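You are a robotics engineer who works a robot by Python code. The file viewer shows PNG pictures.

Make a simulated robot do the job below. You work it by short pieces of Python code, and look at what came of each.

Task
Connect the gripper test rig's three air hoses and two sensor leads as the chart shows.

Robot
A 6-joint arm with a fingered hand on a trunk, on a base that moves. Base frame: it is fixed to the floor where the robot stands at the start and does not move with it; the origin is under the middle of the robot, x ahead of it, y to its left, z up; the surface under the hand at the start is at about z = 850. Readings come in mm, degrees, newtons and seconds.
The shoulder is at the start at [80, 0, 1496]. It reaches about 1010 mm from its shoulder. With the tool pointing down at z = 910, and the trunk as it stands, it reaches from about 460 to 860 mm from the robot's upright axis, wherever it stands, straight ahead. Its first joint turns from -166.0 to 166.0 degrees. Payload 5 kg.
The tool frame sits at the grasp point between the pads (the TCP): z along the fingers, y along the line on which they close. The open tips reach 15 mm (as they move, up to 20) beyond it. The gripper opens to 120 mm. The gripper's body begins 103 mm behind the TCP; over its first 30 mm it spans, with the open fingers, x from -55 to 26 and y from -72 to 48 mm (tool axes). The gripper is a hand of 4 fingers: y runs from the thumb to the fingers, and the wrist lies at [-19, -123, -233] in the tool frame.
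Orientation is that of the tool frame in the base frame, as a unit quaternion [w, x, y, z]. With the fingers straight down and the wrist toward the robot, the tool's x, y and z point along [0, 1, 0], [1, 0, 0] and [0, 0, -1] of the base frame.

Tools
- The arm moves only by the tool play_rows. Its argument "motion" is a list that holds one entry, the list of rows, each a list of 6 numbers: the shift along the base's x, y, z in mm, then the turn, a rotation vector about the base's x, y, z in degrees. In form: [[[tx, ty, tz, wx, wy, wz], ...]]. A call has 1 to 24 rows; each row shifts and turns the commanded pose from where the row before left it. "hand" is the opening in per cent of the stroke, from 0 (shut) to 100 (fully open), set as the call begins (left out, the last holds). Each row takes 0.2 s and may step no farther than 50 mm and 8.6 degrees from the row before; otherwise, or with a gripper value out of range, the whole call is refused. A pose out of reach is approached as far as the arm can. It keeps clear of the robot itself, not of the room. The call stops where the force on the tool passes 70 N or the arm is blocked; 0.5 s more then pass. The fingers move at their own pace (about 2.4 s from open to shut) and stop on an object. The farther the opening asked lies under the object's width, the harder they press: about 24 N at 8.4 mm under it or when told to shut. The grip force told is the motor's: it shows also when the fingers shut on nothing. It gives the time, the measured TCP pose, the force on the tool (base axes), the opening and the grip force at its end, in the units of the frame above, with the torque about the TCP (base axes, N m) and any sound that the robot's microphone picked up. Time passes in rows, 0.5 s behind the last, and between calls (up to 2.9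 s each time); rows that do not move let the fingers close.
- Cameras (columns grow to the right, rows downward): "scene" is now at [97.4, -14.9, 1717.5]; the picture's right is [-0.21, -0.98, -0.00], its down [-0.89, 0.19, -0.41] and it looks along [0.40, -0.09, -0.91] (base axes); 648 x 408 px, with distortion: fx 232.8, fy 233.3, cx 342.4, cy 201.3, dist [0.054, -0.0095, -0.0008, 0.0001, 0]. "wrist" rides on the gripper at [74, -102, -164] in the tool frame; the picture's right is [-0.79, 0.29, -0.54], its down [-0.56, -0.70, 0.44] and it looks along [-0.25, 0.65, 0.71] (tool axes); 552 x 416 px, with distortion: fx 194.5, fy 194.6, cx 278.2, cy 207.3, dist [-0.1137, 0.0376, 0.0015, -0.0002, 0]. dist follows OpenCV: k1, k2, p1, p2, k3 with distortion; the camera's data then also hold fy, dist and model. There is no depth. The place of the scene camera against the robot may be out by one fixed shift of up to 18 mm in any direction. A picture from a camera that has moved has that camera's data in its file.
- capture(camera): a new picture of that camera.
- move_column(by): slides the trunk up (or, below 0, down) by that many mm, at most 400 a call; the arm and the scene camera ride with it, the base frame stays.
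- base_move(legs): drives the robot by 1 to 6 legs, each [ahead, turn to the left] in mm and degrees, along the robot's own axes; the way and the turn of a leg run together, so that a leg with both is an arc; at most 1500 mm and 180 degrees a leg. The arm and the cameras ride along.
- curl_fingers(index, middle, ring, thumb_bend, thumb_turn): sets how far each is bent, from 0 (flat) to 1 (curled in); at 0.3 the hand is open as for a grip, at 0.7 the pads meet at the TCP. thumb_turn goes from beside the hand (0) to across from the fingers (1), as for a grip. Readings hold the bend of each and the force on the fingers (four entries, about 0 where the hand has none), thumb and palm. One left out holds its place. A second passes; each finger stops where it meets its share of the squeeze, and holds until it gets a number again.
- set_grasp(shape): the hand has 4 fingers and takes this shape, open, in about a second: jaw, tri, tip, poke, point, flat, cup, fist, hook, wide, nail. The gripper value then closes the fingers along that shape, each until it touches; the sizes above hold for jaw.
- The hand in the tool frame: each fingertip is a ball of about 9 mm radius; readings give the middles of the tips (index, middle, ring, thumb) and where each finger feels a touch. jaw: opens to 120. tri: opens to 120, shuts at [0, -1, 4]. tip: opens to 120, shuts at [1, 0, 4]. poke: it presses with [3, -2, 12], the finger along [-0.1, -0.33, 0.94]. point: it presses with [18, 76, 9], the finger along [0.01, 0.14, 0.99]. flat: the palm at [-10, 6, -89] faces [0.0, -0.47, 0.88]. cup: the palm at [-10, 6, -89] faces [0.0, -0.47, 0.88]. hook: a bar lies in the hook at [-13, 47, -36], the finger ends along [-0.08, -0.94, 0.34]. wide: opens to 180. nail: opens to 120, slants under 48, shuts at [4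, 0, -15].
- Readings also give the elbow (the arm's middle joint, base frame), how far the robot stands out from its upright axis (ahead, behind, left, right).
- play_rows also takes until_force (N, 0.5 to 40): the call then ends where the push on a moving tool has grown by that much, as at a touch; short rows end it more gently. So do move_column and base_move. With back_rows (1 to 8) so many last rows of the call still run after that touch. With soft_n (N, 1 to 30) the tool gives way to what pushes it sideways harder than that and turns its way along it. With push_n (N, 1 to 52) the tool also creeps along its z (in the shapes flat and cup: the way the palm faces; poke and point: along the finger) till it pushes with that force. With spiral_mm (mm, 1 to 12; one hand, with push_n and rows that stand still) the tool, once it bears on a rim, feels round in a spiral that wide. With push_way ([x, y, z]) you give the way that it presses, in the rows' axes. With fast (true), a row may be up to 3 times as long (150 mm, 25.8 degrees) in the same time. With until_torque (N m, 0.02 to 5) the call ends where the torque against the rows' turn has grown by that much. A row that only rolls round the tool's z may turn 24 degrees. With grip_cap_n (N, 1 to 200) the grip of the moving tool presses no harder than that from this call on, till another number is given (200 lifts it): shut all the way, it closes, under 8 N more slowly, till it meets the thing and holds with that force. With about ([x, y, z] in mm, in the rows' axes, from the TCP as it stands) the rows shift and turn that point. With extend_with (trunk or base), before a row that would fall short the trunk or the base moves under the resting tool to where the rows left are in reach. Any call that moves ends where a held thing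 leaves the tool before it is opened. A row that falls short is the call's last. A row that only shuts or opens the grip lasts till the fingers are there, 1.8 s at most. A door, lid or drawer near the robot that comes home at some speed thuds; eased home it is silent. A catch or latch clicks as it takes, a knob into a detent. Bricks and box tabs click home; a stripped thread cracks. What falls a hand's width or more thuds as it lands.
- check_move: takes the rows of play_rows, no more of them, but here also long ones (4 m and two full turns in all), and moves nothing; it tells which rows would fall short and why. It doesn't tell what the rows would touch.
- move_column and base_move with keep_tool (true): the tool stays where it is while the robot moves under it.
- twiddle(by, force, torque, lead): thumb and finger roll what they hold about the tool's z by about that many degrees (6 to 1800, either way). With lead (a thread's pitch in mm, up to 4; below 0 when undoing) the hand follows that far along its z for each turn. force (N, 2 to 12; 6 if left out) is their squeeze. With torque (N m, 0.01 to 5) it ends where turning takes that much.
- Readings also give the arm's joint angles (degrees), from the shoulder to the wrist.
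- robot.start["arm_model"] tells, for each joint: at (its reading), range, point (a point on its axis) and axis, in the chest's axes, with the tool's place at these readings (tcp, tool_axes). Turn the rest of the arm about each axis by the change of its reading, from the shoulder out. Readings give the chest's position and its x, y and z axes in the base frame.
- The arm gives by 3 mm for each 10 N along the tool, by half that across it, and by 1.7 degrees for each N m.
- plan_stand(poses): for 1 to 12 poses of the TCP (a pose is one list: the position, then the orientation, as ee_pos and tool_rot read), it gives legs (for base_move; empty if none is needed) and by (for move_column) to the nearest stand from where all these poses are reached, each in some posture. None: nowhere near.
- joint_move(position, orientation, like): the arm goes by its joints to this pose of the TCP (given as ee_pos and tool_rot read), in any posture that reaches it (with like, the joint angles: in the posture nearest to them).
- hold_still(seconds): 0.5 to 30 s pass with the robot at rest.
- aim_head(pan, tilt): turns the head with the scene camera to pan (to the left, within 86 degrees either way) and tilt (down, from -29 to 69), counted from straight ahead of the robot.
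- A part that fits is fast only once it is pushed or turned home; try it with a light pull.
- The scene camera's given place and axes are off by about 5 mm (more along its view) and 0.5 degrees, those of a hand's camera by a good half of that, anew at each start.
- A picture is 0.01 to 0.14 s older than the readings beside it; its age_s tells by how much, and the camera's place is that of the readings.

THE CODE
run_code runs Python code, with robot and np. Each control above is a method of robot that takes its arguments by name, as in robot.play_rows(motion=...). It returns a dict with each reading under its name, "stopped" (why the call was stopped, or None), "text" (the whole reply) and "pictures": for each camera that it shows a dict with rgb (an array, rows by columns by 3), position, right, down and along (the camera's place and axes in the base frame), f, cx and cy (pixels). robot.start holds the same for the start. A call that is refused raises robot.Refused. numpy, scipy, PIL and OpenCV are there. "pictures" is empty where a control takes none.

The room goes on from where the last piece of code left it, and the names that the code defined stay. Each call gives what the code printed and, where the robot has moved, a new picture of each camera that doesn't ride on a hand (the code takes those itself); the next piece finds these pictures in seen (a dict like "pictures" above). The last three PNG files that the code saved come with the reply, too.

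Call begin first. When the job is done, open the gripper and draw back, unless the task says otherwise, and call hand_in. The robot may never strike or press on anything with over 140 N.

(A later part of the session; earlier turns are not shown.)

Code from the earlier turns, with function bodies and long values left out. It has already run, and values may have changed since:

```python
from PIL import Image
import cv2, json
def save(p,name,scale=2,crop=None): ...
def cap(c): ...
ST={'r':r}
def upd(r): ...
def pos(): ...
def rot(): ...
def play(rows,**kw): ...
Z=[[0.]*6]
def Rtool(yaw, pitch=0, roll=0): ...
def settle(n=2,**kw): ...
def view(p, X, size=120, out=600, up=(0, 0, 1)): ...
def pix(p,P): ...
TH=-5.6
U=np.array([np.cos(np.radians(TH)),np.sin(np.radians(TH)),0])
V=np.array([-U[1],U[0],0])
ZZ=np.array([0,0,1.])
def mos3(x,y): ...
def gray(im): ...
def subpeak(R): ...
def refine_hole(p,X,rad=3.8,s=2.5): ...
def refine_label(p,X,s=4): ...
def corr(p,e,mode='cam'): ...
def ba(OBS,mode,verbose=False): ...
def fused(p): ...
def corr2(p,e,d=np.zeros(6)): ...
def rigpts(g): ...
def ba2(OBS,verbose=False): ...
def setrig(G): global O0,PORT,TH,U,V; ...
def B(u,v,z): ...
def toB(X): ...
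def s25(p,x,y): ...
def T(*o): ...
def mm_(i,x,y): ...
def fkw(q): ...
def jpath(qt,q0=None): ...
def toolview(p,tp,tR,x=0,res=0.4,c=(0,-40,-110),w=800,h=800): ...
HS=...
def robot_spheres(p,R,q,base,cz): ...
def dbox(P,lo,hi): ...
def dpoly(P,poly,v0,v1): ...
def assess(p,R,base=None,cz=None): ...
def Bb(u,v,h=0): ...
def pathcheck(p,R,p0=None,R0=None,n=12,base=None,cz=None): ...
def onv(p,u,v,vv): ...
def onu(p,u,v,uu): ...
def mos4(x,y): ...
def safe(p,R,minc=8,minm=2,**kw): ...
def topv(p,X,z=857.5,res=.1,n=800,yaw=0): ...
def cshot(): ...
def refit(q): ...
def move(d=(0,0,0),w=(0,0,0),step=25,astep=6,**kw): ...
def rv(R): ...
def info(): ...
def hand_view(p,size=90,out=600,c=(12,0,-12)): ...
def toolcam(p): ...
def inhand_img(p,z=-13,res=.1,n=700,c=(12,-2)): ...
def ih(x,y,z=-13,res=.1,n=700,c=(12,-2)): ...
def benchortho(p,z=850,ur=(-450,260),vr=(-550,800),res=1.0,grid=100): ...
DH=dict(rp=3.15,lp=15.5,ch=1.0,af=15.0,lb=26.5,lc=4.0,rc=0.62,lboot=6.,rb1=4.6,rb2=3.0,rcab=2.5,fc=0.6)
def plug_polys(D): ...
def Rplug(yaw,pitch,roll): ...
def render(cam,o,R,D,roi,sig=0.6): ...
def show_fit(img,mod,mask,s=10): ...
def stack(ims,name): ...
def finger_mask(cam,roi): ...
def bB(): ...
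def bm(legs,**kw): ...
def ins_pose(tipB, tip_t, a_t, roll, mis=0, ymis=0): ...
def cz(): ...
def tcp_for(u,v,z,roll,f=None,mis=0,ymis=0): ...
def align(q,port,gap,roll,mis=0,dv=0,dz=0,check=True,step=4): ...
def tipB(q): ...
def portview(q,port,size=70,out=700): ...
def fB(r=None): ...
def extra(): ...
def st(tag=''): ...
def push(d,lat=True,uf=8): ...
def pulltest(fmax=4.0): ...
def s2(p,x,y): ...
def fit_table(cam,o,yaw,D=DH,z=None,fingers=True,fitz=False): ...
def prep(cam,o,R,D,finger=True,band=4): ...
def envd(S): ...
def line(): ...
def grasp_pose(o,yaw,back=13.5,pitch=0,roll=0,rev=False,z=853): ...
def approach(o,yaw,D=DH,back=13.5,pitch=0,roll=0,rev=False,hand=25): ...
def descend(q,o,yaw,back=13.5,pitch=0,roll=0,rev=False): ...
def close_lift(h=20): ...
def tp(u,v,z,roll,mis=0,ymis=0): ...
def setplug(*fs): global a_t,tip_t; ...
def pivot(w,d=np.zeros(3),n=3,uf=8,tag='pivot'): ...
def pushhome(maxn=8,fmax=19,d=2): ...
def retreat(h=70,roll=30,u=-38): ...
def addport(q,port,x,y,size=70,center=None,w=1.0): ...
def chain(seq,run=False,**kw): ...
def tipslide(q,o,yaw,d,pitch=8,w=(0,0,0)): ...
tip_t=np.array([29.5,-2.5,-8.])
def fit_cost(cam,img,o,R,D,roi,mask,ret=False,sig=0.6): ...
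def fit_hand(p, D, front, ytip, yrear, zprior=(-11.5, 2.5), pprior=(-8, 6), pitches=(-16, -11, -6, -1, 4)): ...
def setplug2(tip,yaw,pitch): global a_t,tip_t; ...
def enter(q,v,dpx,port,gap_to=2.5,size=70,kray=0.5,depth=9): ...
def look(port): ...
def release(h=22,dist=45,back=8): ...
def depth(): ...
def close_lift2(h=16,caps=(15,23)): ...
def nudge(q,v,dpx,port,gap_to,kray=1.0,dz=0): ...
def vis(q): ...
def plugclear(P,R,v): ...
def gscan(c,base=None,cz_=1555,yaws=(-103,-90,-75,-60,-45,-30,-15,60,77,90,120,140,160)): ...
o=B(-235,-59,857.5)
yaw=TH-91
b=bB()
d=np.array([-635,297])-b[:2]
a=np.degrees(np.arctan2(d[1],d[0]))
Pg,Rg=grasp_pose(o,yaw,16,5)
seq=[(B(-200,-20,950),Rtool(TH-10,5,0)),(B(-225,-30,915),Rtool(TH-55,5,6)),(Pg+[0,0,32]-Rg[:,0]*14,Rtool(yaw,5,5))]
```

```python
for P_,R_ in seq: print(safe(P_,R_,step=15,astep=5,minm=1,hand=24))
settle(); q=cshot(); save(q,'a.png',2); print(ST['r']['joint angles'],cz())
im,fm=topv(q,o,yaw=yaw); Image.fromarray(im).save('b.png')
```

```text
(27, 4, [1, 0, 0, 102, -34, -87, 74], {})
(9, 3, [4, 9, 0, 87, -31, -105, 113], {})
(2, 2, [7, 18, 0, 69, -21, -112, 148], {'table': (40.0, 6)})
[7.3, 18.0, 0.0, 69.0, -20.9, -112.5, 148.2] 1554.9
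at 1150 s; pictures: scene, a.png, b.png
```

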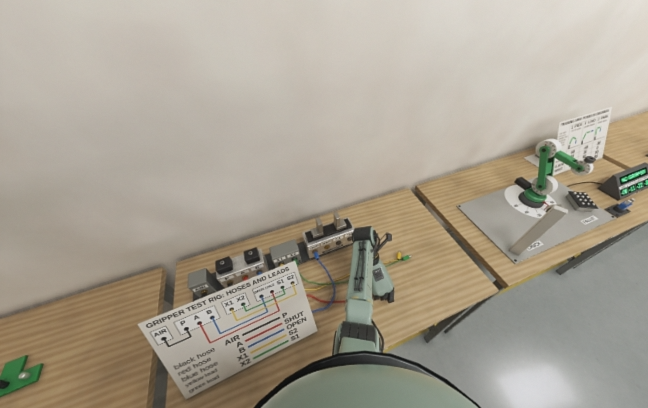

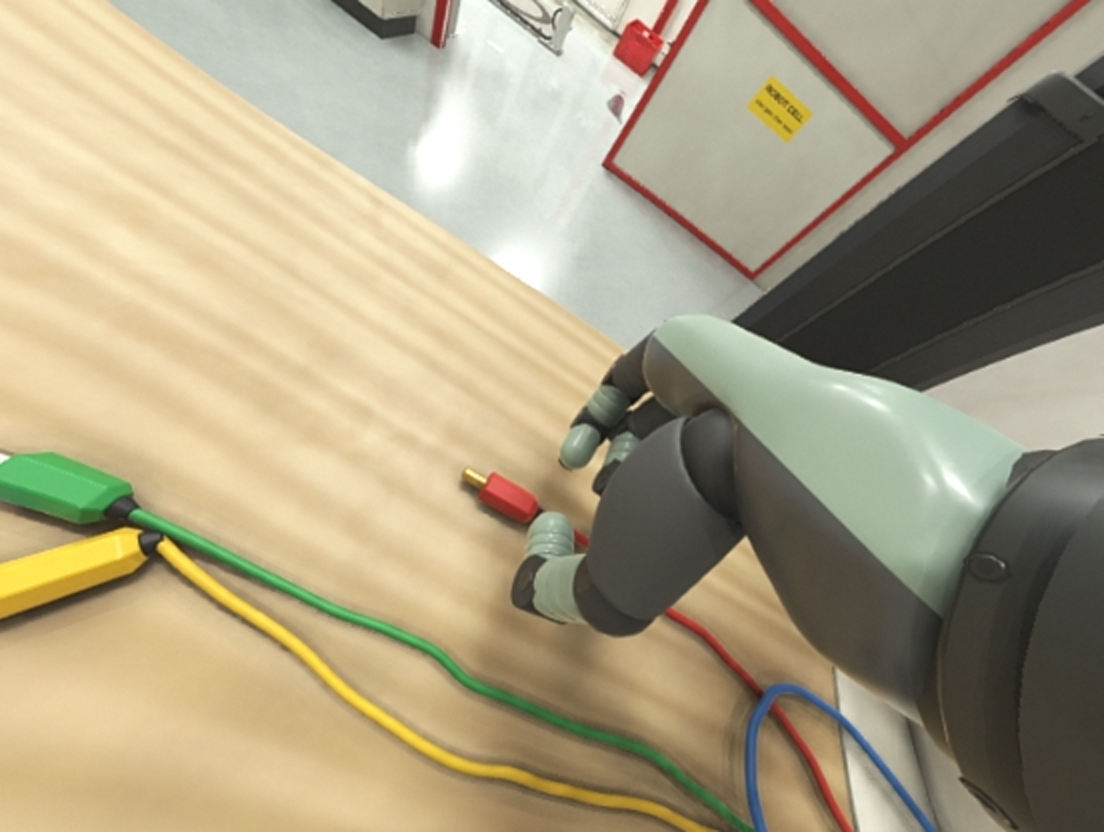

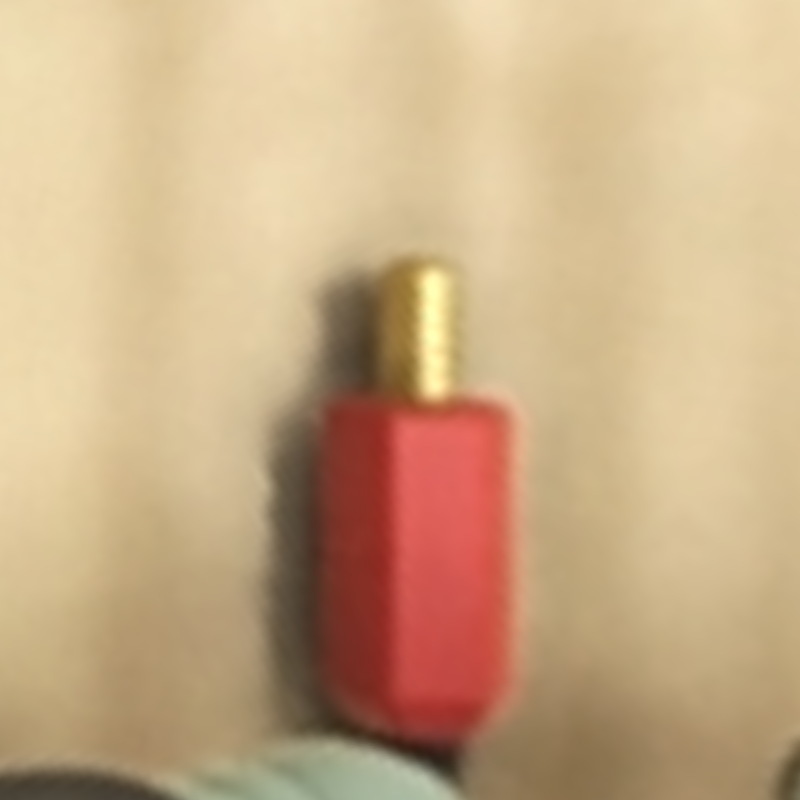

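```python
f=fit_table(q,fm(418,400),yaw,DH); o,yaw=f['o'],f['yaw']; print(toB(o),yaw-TH,f['cost'])
Pg,Rg=grasp_pose(o,yaw,16,5)
print(safe(Pg+[0,0,16]-Rg[:,0]*6,Rg,step=8,minm=1)); settle(); q=cshot()
f2_=fit_table(q,o,yaw,DH); print(f2_['o']-o,f2_['yaw']-yaw,f2_['cost'])
if np.linalg.norm(f2_['o']-o)<2: o,yaw=(o+f2_['o'])/2,(yaw+f2_['yaw'])/2
q0=descend(q,o,yaw,16,5)
qa,qb=close_lift2(14,caps=(15,15))
Image.fromarray(np.hstack([inhand_img(q0),inhand_img(qb)])).save('a.png'); stack([f['im'],f2_['im']],'b.png')
```

```text
[-235.77  -58.97  857.5 ] -89.76088880336877 1051.8426174188367
(2, 0, [7, 22, 0, 58, -23, -110, 149], {'table': (25.0, 6)})
[ 0.21 -2.95  0.  ] 2.103109376390506 1764.4708580647941
   z 853.6 F [0.47 1.16 1.1 ] w 29.8 gf 0.1 ff 0.0 0.0 tips [4.0, 24.4, -15.5] [3.2, -24.6, -15.2] tch [] []
   z 844.3 F [0.29 0.13 1.2 ] w 30.0 gf 0.1 ff 0.7 0.3 tips [4.0, 24.4, -15.5] [3.2, -24.6, -15.2] tch [[8.4, 18.7, -5.9]] ['stopped in row 12: the force on the tool']
   z 844.0 F [0.01 0.22 2.55] w 10.0 gf 7.0 ff 8.3 7.5 tips [4.7, 12.5, -15.3] [2.8, -18.9, -17.1] tch [[4.3, 8.4, -13.9], [2.1, -10.2, -13.7]] []
   z 842.7 F [-0.02  0.21  3.24] w 9.5 gf 14.8 ff 15.1 15.1 tips [6.3, 12.7, -15.4] [2.4, -16.2, -17.4] tch [[5.4, 5.7, -14.3], [2.2, -9.5, -14.6]] []
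   z 856.9 F [ 0.4  -0.86  0.2 ] w 9.3 gf 15.3 ff 13.2 13.2 tips [6.3, 12.7, -15.4] [2.6, -17.1, -16.7] tch [[5.2, 6.0, -16.3], [3.8, -10.5, -16.1]] []
   z 856.6 F [-0.21  0.21  0.06] w 8.8 gf 15.1 ff 13.7 13.7 tips [6.3, 12.7, -15.4] [3.1, -17.2, -16.9] tch [[5.3, 6.8, -15.8], [2.8, -10.0, -15.1]] []
at 1162 s; pictures: scene, a.png, b.png
```

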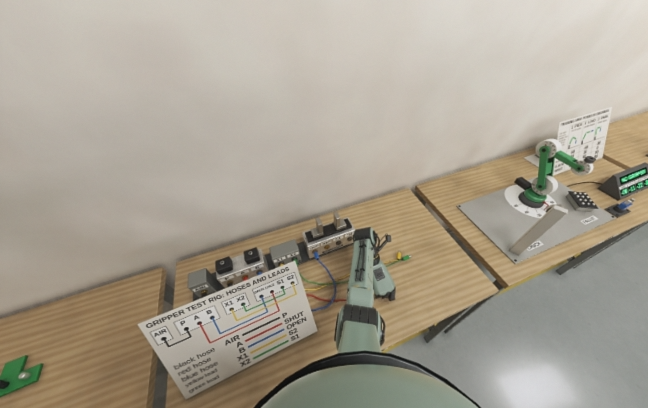

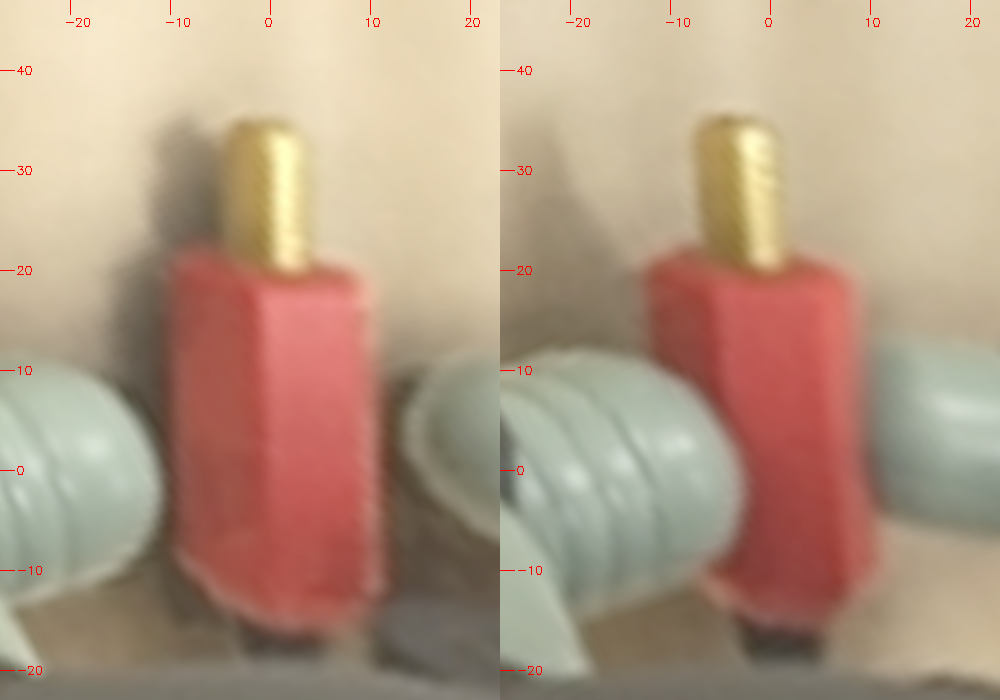

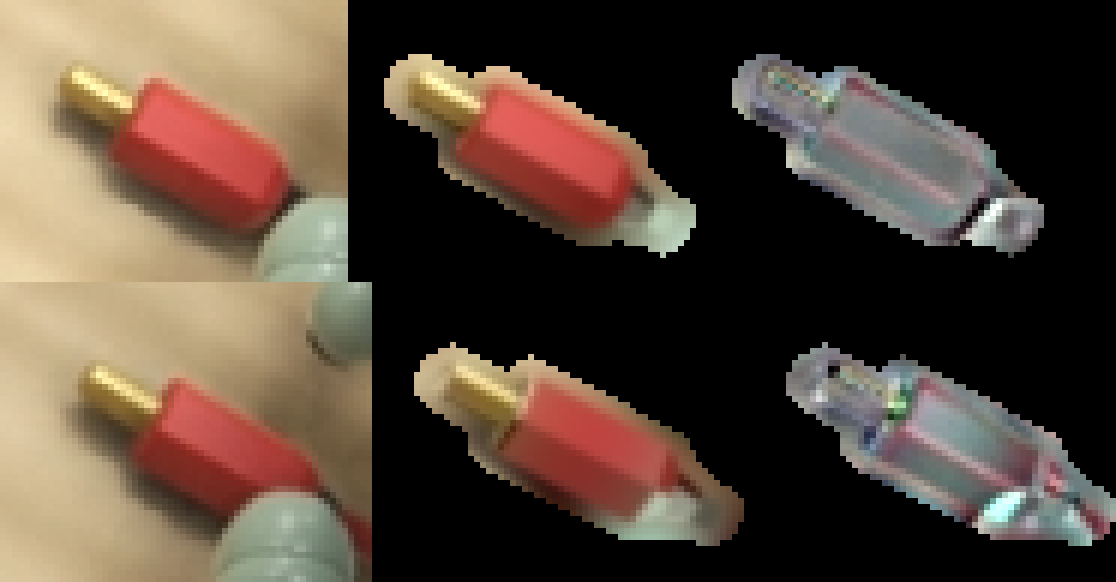

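```python
f1=fit_hand(qb,DH,20.5,-3.3,0.8,zprior=(-13.5,2.5)); setplug(f1); Image.fromarray(f1['im']).save('b.png')
seq=[(B(-228,-35,885),Rtool(TH-70,5,4)),(B(-160,5,925),Rtool(TH-28,6,14)),(B(-90,80,930),Rtool(TH-4,6,26)),tp(-22,110,913,28,0),tp(17,110,911,28,0)]
chain(seq)
for P_,R_ in seq[:4]: safe(P_,R_,step=10,astep=3,until_force=4,minm=1); 
settle(); line(); qe,ve=look('SHUT'); save(qe,'c.png',2)
```

```text
tip [ 34.58  -3.27 -12.18] pinch [  4.87  -2.41 -14.92] yaw -1.7 pitch-up -5.3 roll 40 cost 708 prof [120, 56, 10, 336, 401] ymid -2.2
tip_t [ 34.58  -3.27 -12.18] a [ 1.   -0.03  0.09]
(7, 1, [5, 14, 0, 74, -28, -107, 129], {'table': (14.0, 6)})
(8, 3, [2, 7, 0, 93, -23, -95, 91], {'table': (41.0, 6)})
(20, 1, [-1, 12, 0, 89, -9, -92, 71], {})
(23, 1, [-6, 16, 0, 78, -8, -88, 76], {'rig': (25.0, 23), 'table': (45.0, 7)})
(26, 0, [-7, 22, 0, 68, -8, -85, 78], {'rig': (11.0, 10), 'table': (43.0, 7)})
   z 899.2 F [-0.16  0.   -0.19] w 8.6 gf 14.9 ff 13.5 13.4 tips [6.3, 12.7, -15.4] [4.1, -16.8, -16.3] tch [[5.5, 5.3, -14.7], [4.9, -10.4, -15.7]] []
[-22.34 110.46 913.51]
at 1176 s; pictures: scene, b.png, a.png, c.png
```

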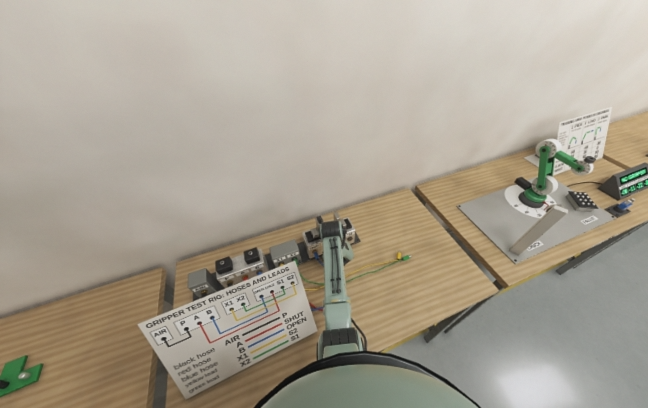

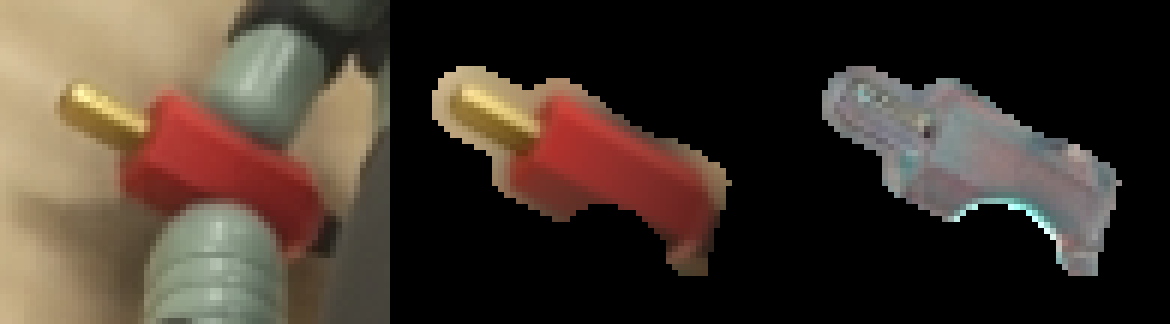

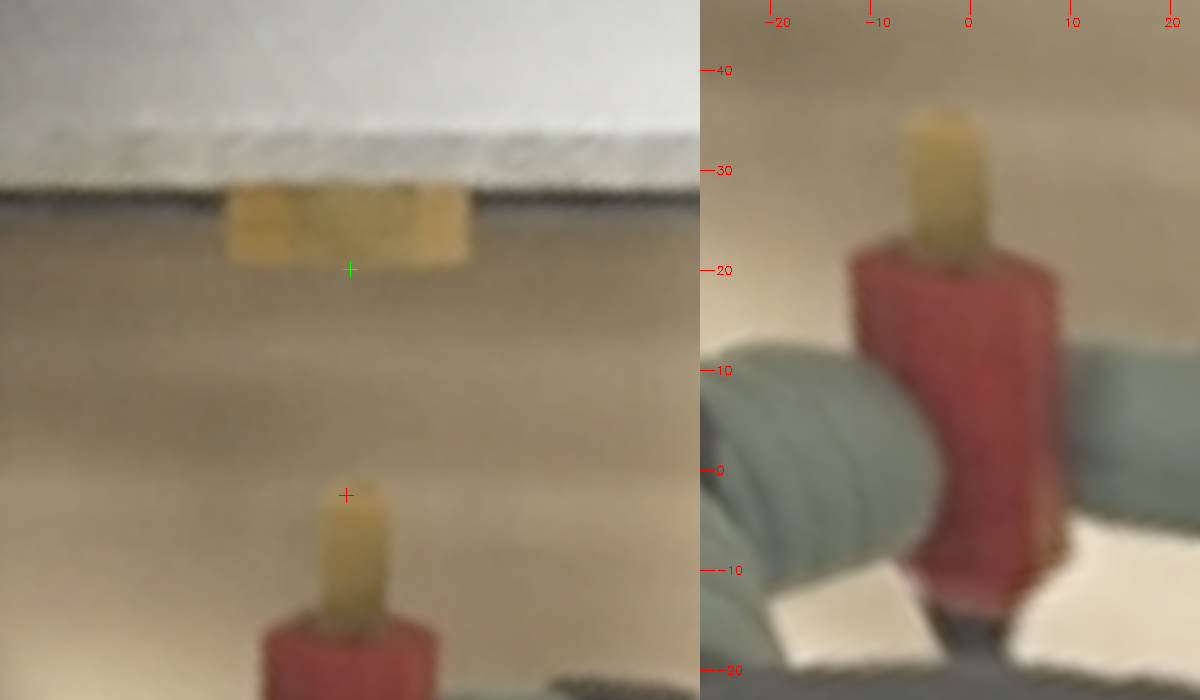

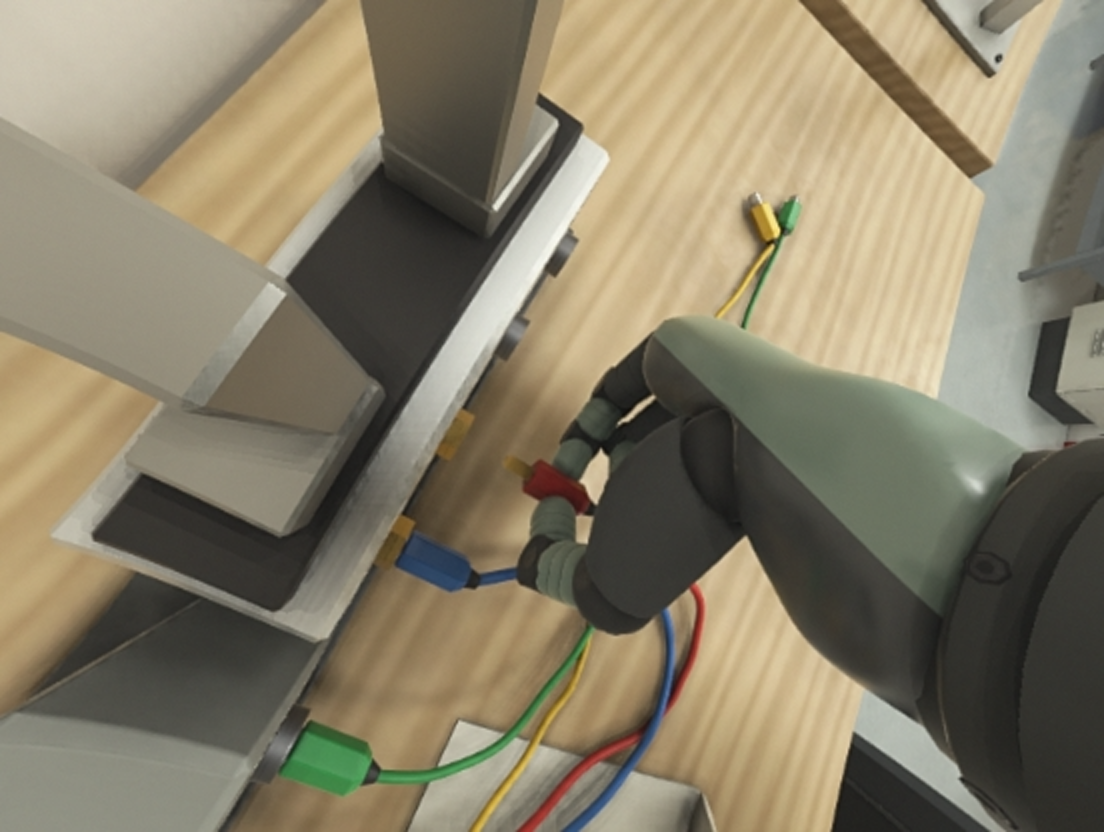

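```python
print(np.round(HS[16:]))
print('cam now',toB(qe['position']))
def jawclear(P,R):
    S=np.c_[HS[:,:3]@R.T+P,HS[:,3]]; X=toB(S[:,:3]); d=dbox(X,(28,20,850),(68,145,1050))-S[:,3]
    i=np.argsort(d)[:3]; return [(int(k),round(float(d[k])),np.round(X[k]).tolist()) for k in i]
for roll in (20,28,36):
    print(roll,jawclear(*tp(17,110,911,roll,0)),jawclear(*tp(17,110,911,roll,3)))
upd(robot.aim_head(pan=5,tilt=45))
p=cap('scene'); 
v_=view(p,B(30,90,1040),260,800); im=v_['rgb'].copy()
for X in [B(28,20,1050),B(28,145,1050),B(68,20,1050),B(68,145,1050),qe['position']]:
    x,y=pix(v_,X); cv2.drawMarker(im,(int(x),int(y)),(255,0,0),cv2.MARKER_CROSS,12,1)
Image.fromarray(im).save('a.png')
```

```text
[[ -45.    0. -110.   15.]
 [ -45.  -40. -140.   15.]
 [  10.  -40. -140.   18.]
 [  10.    0. -110.   15.]
 [ -19.  -75. -170.   34.]
 [ -19.  -99. -201.   40.]
 [ -19. -123. -233.   50.]
 [  74. -102. -164.   26.]
 [  40.  -95. -175.   15.]]
cam now [   6.24  121.96 1097.1 ]
20 [(23, 14, [45.0, 149.0, 1090.0]), (4, 27, [-16.0, 120.0, 989.0]), (5, 28, [-18.0, 102.0, 1009.0])] [(23, 12, [54.0, 149.0, 1088.0]), (18, 21, [-11.0, 103.0, 1043.0]), (5, 23, [-13.0, 102.0, 1011.0])]
28 [(23, 18, [45.0, 124.0, 1094.0]), (4, 27, [-16.0, 109.0, 990.0]), (5, 28, [-18.0, 88.0, 1007.0])] [(23, 16, [55.0, 124.0, 1092.0]), (18, 21, [-11.0, 84.0, 1041.0]), (5, 23, [-13.0, 88.0, 1009.0])]
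36 [(23, 18, [45.0, 98.0, 1094.0]), (4, 27, [-16.0, 98.0, 989.0]), (5, 28, [-18.0, 75.0, 1003.0])] [(23, 16, [55.0, 98.0, 1092.0]), (18, 22, [-12.0, 67.0, 1036.0]), (5, 23, [-13.0, 75.0, 1005.0])]
at 1177 s; pictures: scene, a.png
```

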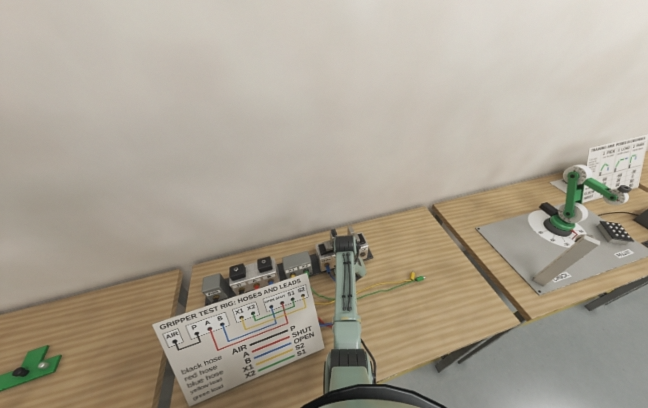

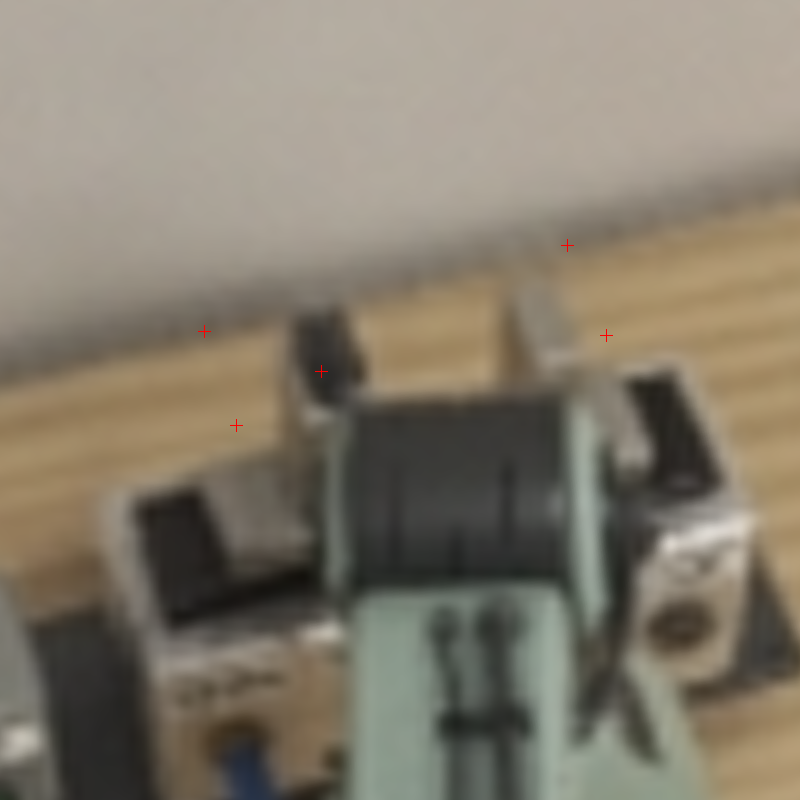

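```python
f2=fit_hand(qe,DH,21,-2.2,0.8,zprior=(-13.5,2.5)); Image.fromarray(f2['im']).save('b.png'); setplug(f1,f2)
align(cshot(),'SHUT',7,28,0,dz=-0.7); st(); qe,ve=look('SHUT')
```

```text
tip [ 34.95  -3.21 -13.26] pinch [  4.34  -1.71 -13.75] yaw -2.8 pitch-up -0.9 roll 38 cost 668 prof [189, 154, 126, 3, 104] ymid -2.1
tip_t [ 34.76  -3.24 -12.72] a [ 1.   -0.04  0.05]
(26, 1, [-6, 20, 0, 72, -8, -88, 77], {'rig': (16.0, 23), 'table': (43.0, 7)})
 tip [ -5.39 110.31 910.36] F [ 0.29 -0.44 -0.52] w 8.6 ff 13.6 13.2 tch [[5.4, 5.3, -15.0], [5.8, -9.4, -16.2]] []
[ -5.29 109.87 910.46]
at 1179 s; pictures: scene, b.png, a.png
```

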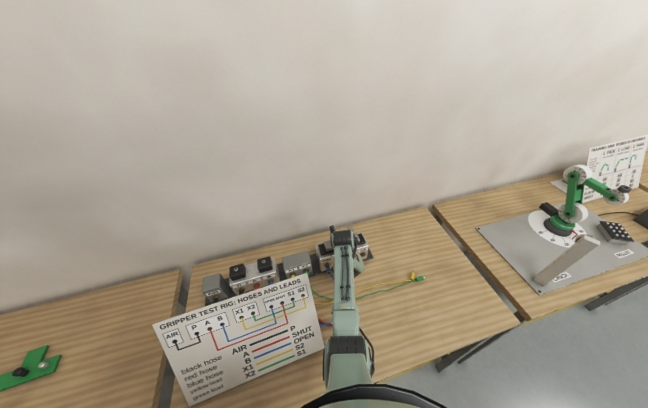

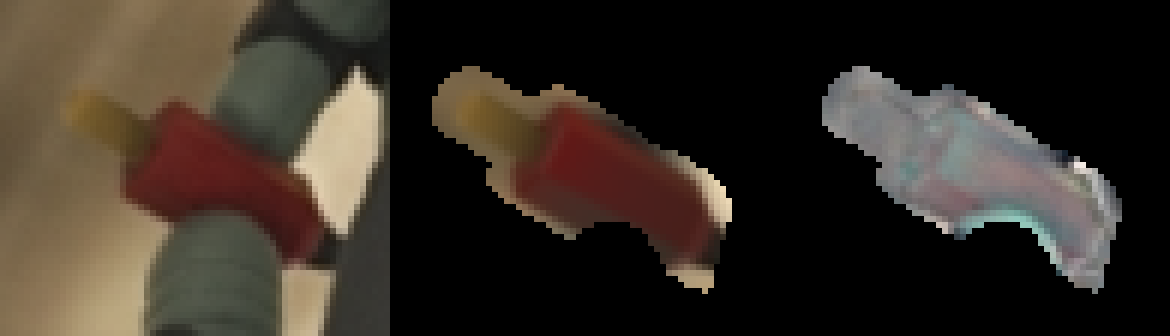

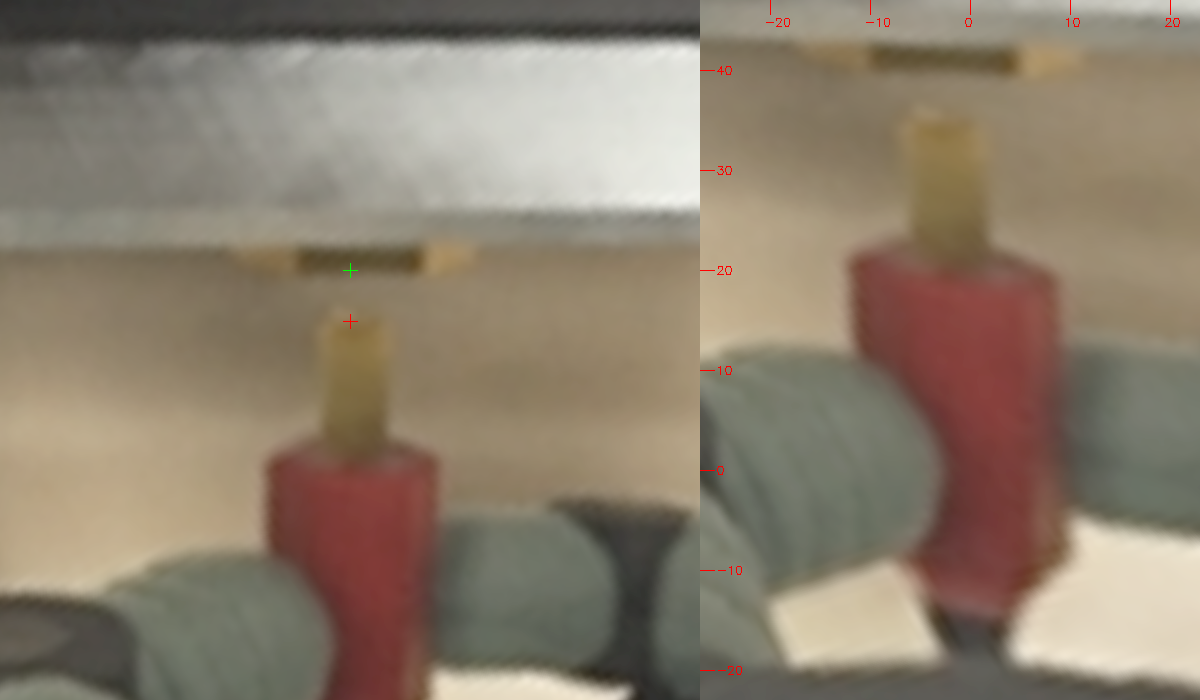

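```python
move(U*11,step=0.6,until_force=1.8); st(); settle(2); st('rest'); line(); qe,ve=look('SHUT')
```

```text
tip [  0.32 109.77 911.36] F [-0.84 -0.6  -0.1 ] w 8.5 ff 14.8 14.6 tch [[4.4, 5.6, -15.6], [2.5, -10.2, -16.3]] ["stopped in row 14: the force on the tool changed by as much as was asked; the commanded pose now lies on the row's line, as far along as the tool got"]
rest tip [  0.32 109.77 911.36] F [-1.   -0.63 -0.38] w 8.5 ff 14.8 14.5 tch [[4.1, 5.6, -14.8], [3.4, -10.6, -16.3]] []
   z 897.3 F [-1.   -0.63 -0.38] w 8.5 gf 14.9 ff 14.8 14.5 tips [5.8, 12.1, -14.6] [1.2, -16.7, -16.4] tch [[4.1, 5.6, -14.8], [3.4, -10.6, -16.3]] []
[  1.01 109.47 911.24]
at 1183 s; pictures: scene, a.png
```

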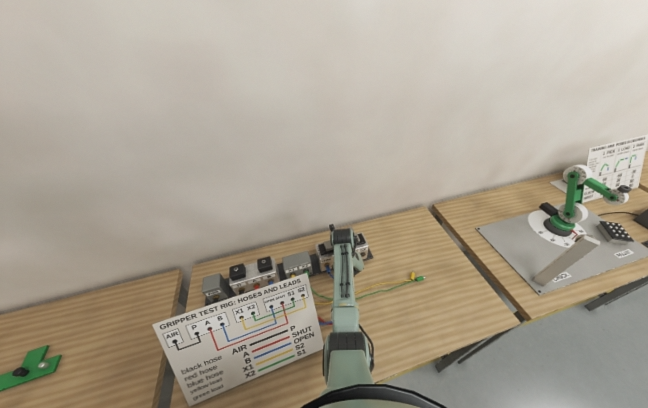

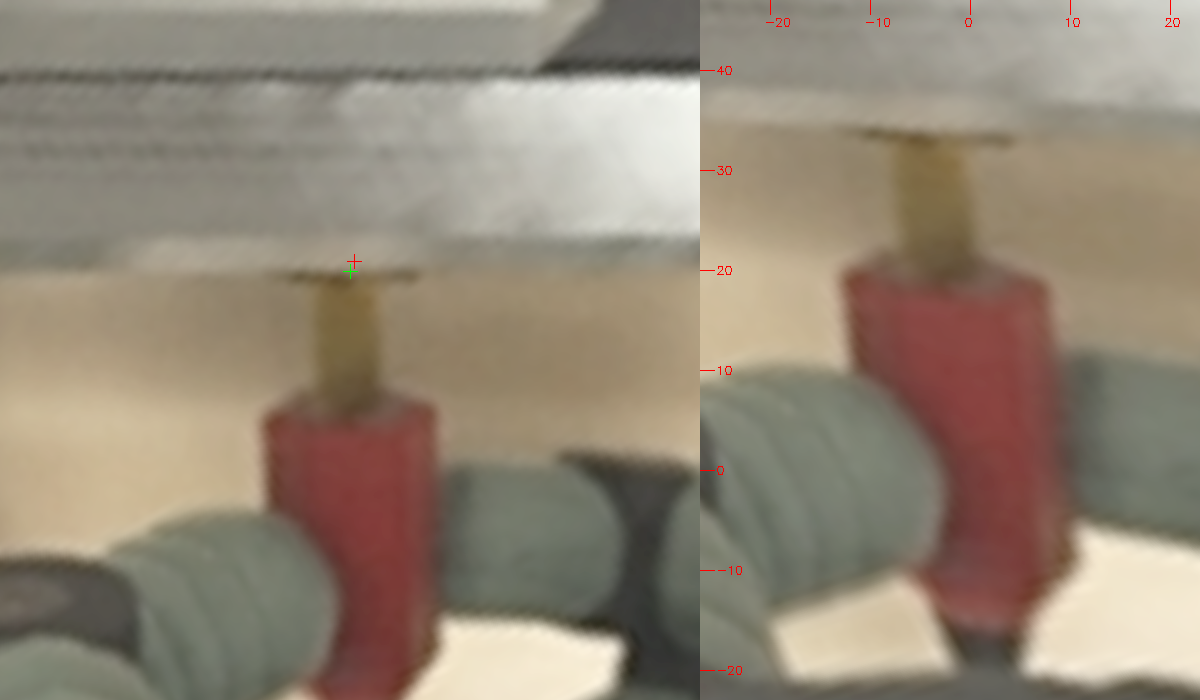

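```python
ims=[]
for i in range(3):
    move(-ZZ*1.2+U*0.7,step=0.5); settle(2); st('down %d'%i)
    q=cshot(); ims.append(portview(q,'SHUT',50,400)[0])
    if fB()[0]<-4: break
Image.fromarray(np.hstack(ims)).save('a.png'); line()
```

```text
down 0 tip [  1.1  109.96 909.36] F [ 0.31 -0.06 -0.55] w 8.6 ff 14.4 14.2 tch [[3.4, 5.9, -14.8], [4.0, -10.8, -15.7]] []
down 1 tip [  1.72 109.83 907.36] F [ 0.11 -0.04 -0.53] w 8.6 ff 14.3 14.3 tch [[4.3, 6.0, -15.4], [3.8, -9.6, -16.2]] []
down 2 tip [  2.38 109.69 907.21] F [-1.12  0.3  -0.24] w 8.6 ff 14.1 14.3 tch [[5.1, 6.3, -15.7], [4.6, -10.2, -16.2]] []
   z 893.2 F [-1.12  0.3  -0.24] w 8.6 gf 15.1 ff 14.1 14.3 tips [5.8, 12.1, -14.6] [3.3, -17.7, -17.6] tch [[5.1, 6.3, -15.7], [4.6, -10.2, -16.2]] []
at 1187 s; pictures: scene, a.png
```

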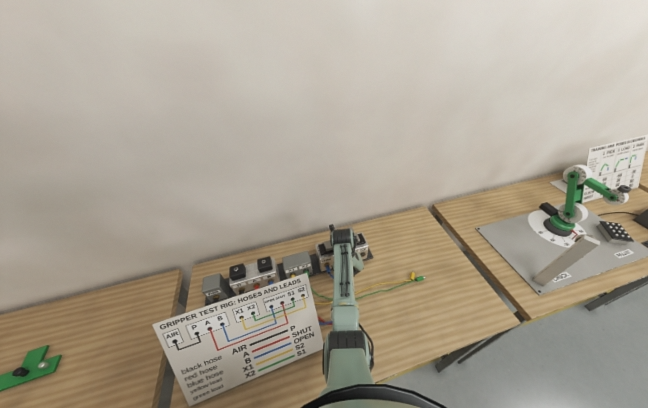

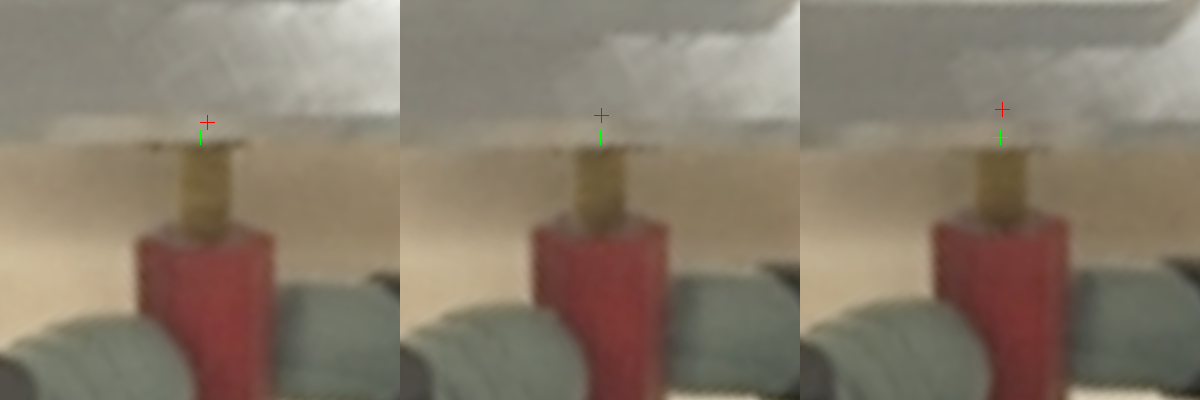

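```python
move(ZZ*0.8+U*1.5,step=0.6,until_force=4); st()
for i in range(3):
    push(2)
    if fB()[0]<-7: break
qe,ve=look('SHUT')
```

```text
tip [  2.82 109.05 907.86] F [-2.07  1.37 -1.  ] w 8.6 ff 14.2 14.1 tch [[5.1, 6.5, -15.0], [3.2, -10.1, -15.9]] []
push 2.0 tip [  4.96 110.51 907.86] F [-3.91  0.11 -0.45] w 8.6 ff 14.0 14.1 tch [[4.3, 5.2, -15.2], [3.5, -9.1, -15.4]] []
push 2.0 tip [  5.74 108.51 907.09] F [-4.82  0.03 -0.35] w 8.6 ff 14.1 13.9 tch [[3.7, 6.2, -14.6], [2.6, -10.6, -16.5]] []
push 2.0 tip [  6.26 110.32 907.32] F [-7.32 -0.73  0.5 ] w 8.7 ff 14.0 14.3 tch [[4.2, 6.0, -14.5], [3.3, -10.3, -15.6]] []
[  7.52 109.7  907.11]
at 1193 s; pictures: scene, a.png
```

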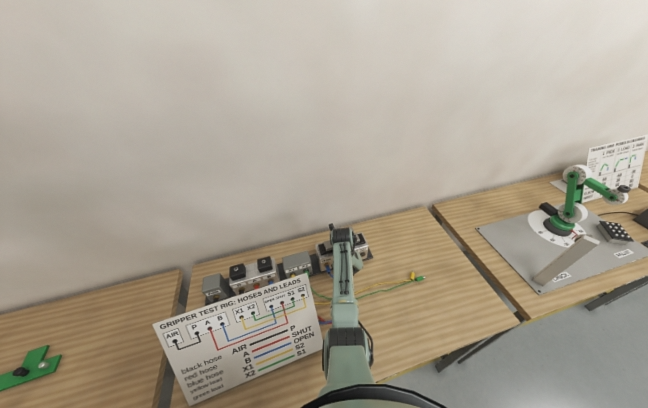

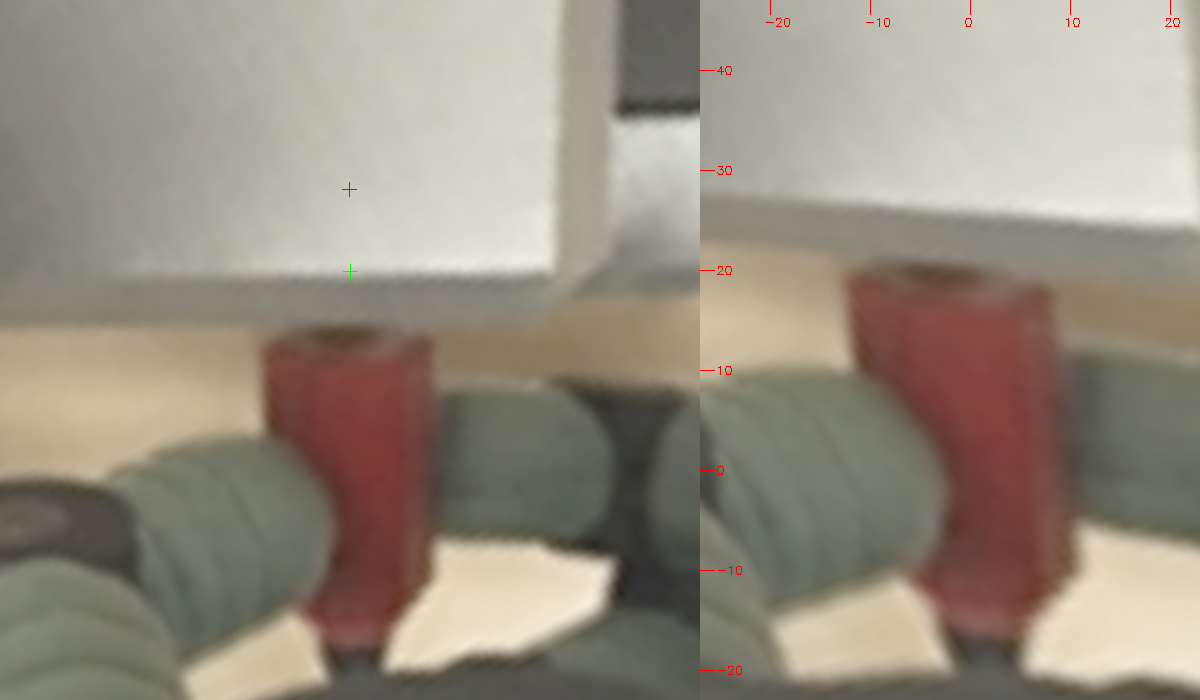

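```python
play(Z*3,hand=0,grip_cap_n=22); st('grip')
ok=pushhome(8,18,2); print(ok,jawclear(pos(),rot()))
```

```text
grip tip [  6.73 110.58 907.42] F [-7.15 -0.89  0.46] w 8.2 ff 21.3 21.7 tch [[3.4, 5.4, -14.8], [3.3, -9.4, -15.7]] []
push 2.0 tip [  7.58 110.14 908.3 ] F [-7.93  0.37  0.91] w 8.1 ff 20.5 21.7 tch [[4.7, 5.8, -14.8], [2.9, -9.3, -15.1]] []
push 2.0 tip [  8.39 109.16 907.59] F [-11.57   0.06   1.62] w 8.1 ff 20.4 22.2 tch [[4.5, 6.1, -14.6], [3.1, -8.5, -15.9]] []
push 2.0 tip [  8.94 108.82 907.69] F [-15.73   0.9    1.15] w 8.2 ff 19.4 22.4 tch [[4.4, 5.9, -15.1], [2.7, -9.2, -15.9]] []
push 2.0 tip [ 12.51 109.64 908.42] F [-16.16   0.21   0.26] w 7.6 ff 19.7 21.1 tch [[8.5, 6.0, -15.7], [1.8, -8.9, -16.5]] []
push 2.0 tip [ 13.74 108.79 907.85] F [-17.83  -1.77  -1.31] w 7.5 ff 20.5 20.2 tch [[8.6, 6.3, -15.0], [0.5, -8.0, -16.6]] []
push 2.0 tip [ 14.86 109.34 906.93] F [-19.81   0.    -0.03] w 7.6 ff 18.6 21.2 tch [[6.9, 5.0, -14.7], [-1.3, -8.8, -17.5]] []
False [(23, 12, [49.0, 123.0, 1088.0]), (18, 26, [-16.0, 84.0, 1036.0]), (4, 27, [-16.0, 108.0, 986.0])]
at 1203 s; pictures: scene
```

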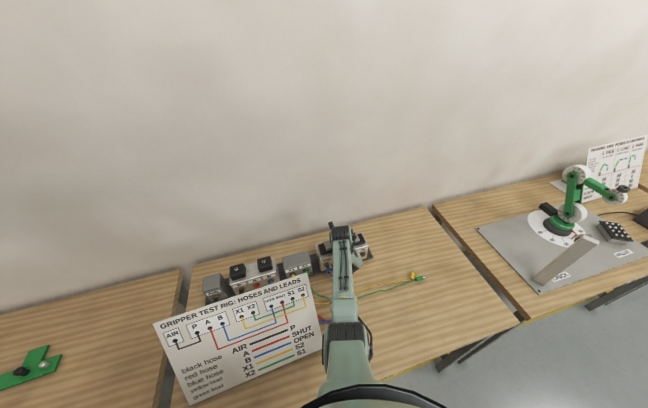

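```python
q=cshot(); ims=[inhand_img(q)]; print(ST['r']['wrist_torque'],ST['r']['touch'],ST['r']['finger forces'])
push(-2)
pivot(2.0*V,d=ZZ*0.5); q=cshot(); ims.append(inhand_img(q))
Image.fromarray(np.hstack(ims)).save('a.png'); save(q,'b.png',2)
```

```text
[-0.03, -0.22, -0.26] [[6.9, 5.0, -14.7], None, None, [-1.3, -8.8, -17.5]] [18.6, 0.1, 0.0, 0.0, 21.2, 0.0]
push -2.0 tip [ 14.57 109.2  907.13] F [-16.54   0.61  -1.23] w 7.6 ff 18.9 21.0 tch [[7.5, 5.2, -14.7], [-1.0, -9.4, -17.3]] []
pivot chart 76 tip [ 13.68 109.83 907.24] F [-15.52  -0.87  -2.51] w 7.5 ff 20.3 19.6 tch [[8.5, 6.0, -14.6], [0.1, -8.8, -17.0]] []
at 1206 s; pictures: scene, a.png, b.png
```

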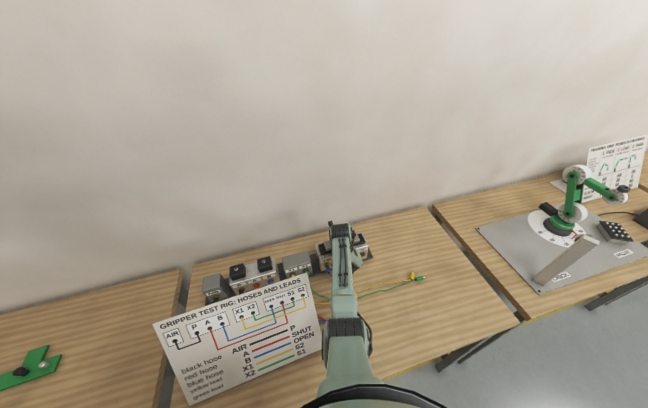

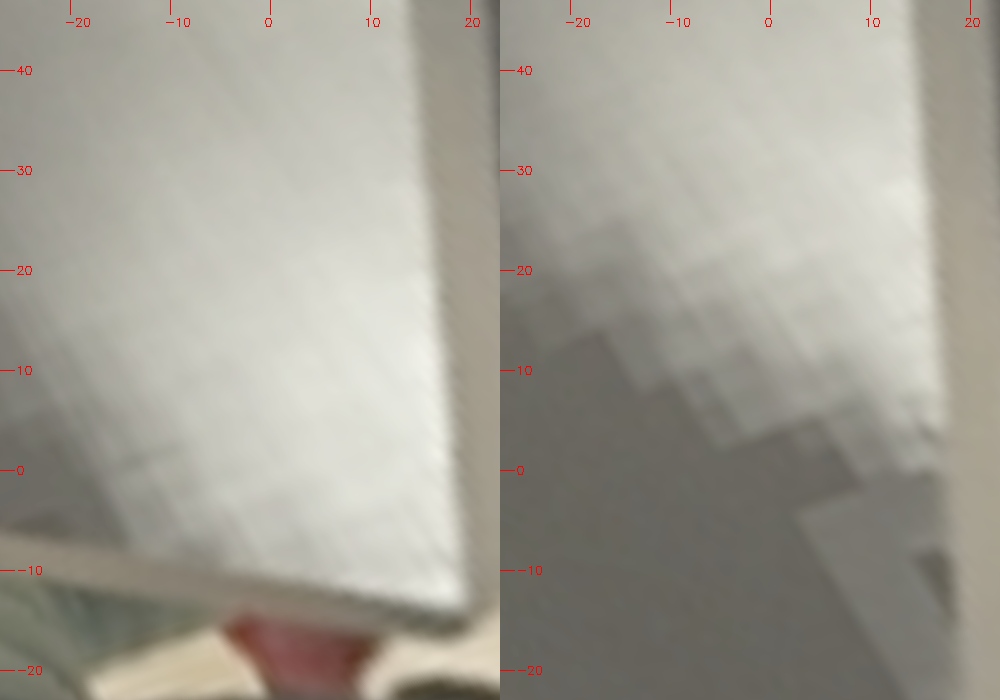

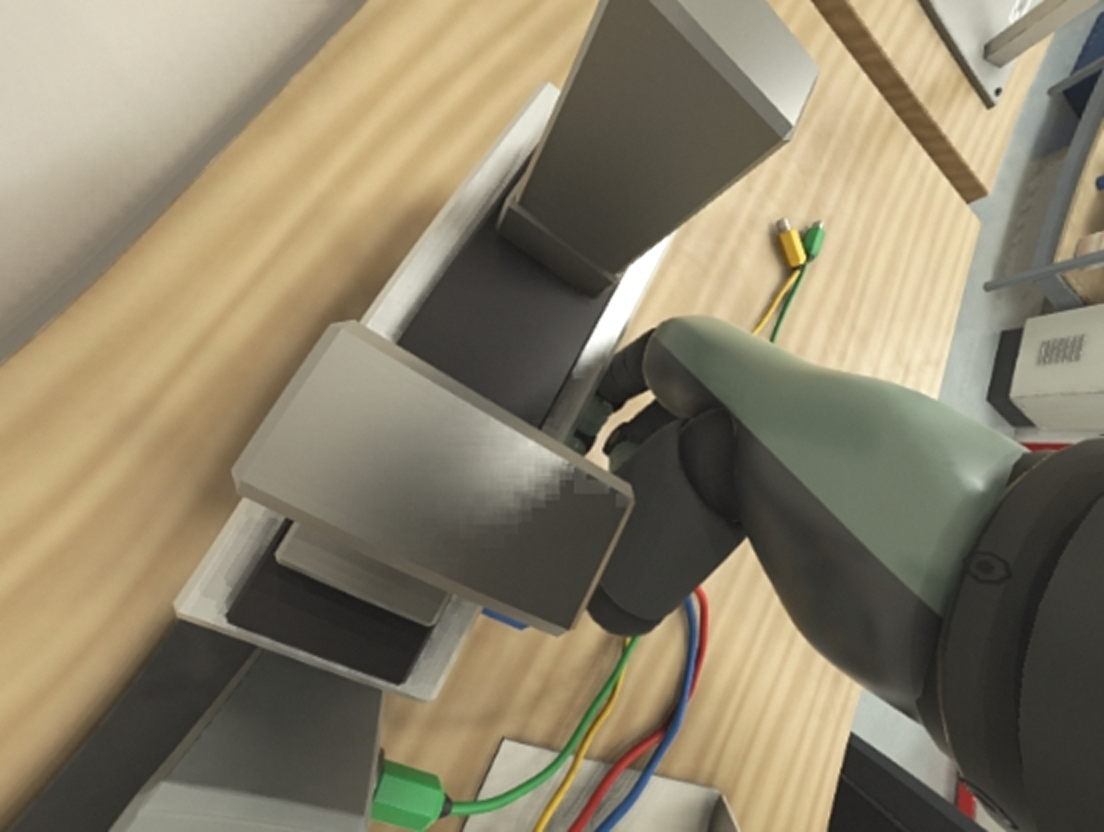

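```python
def tq():
    r=ST['r']; Tm=np.array(r['wrist_torque']); F=np.array(r.get('mean force') or r['ft_force']); c=rot()@tip_t-U*8
    Tt=Tm-np.cross(c/1000,F); print('      torque about pin',[round(float(Tt@x),3) for x in (U,V,ZZ)],'tips',r['fingertips'][0],r['fingertips'][3])
tq()
pivot(-1.0*V-2.0*ZZ,d=-U*3); tq()
push(-2); tq()
pivot(-1.5*ZZ); tq()
```

```text
torque about pin [0.007, -0.056, -0.053] tips [7.5, 11.1, -14.0] [-1.0, -15.9, -18.0]
pivot chart 76 tip [ 13.26 109.18 907.68] F [-9.31 -0.48 -2.41] w 7.4 ff 20.6 19.7 tch [[7.3, 6.0, -14.6], [0.7, -9.2, -17.2]] []
      torque about pin [0.006, -0.01, -0.057] tips [8.4, 10.6, -14.8] [-1.0, -15.9, -18.0]
push -2.0 tip [ 13.02 109.05 907.82] F [-5.23 -0.14 -1.25] w 6.9 ff 20.2 19.6 tch [[8.2, 5.6, -15.2], [0.4, -8.6, -15.7]] []
      torque about pin [0.001, 0.027, -0.083] tips [8.4, 10.6, -14.8] [-1.0, -16.3, -17.2]
pivot chart 74 tip [ 13.04 108.39 908.  ] F [-5.1  -0.01 -1.14] w 6.8 ff 19.8 19.4 tch [[7.5, 5.4, -15.2], [0.1, -9.3, -16.9]] []
      torque about pin [0.016, 0.001, -0.032] tips [9.5, 10.7, -14.2] [-1.0, -16.3, -17.2]
at 1211 s; pictures: scene
```

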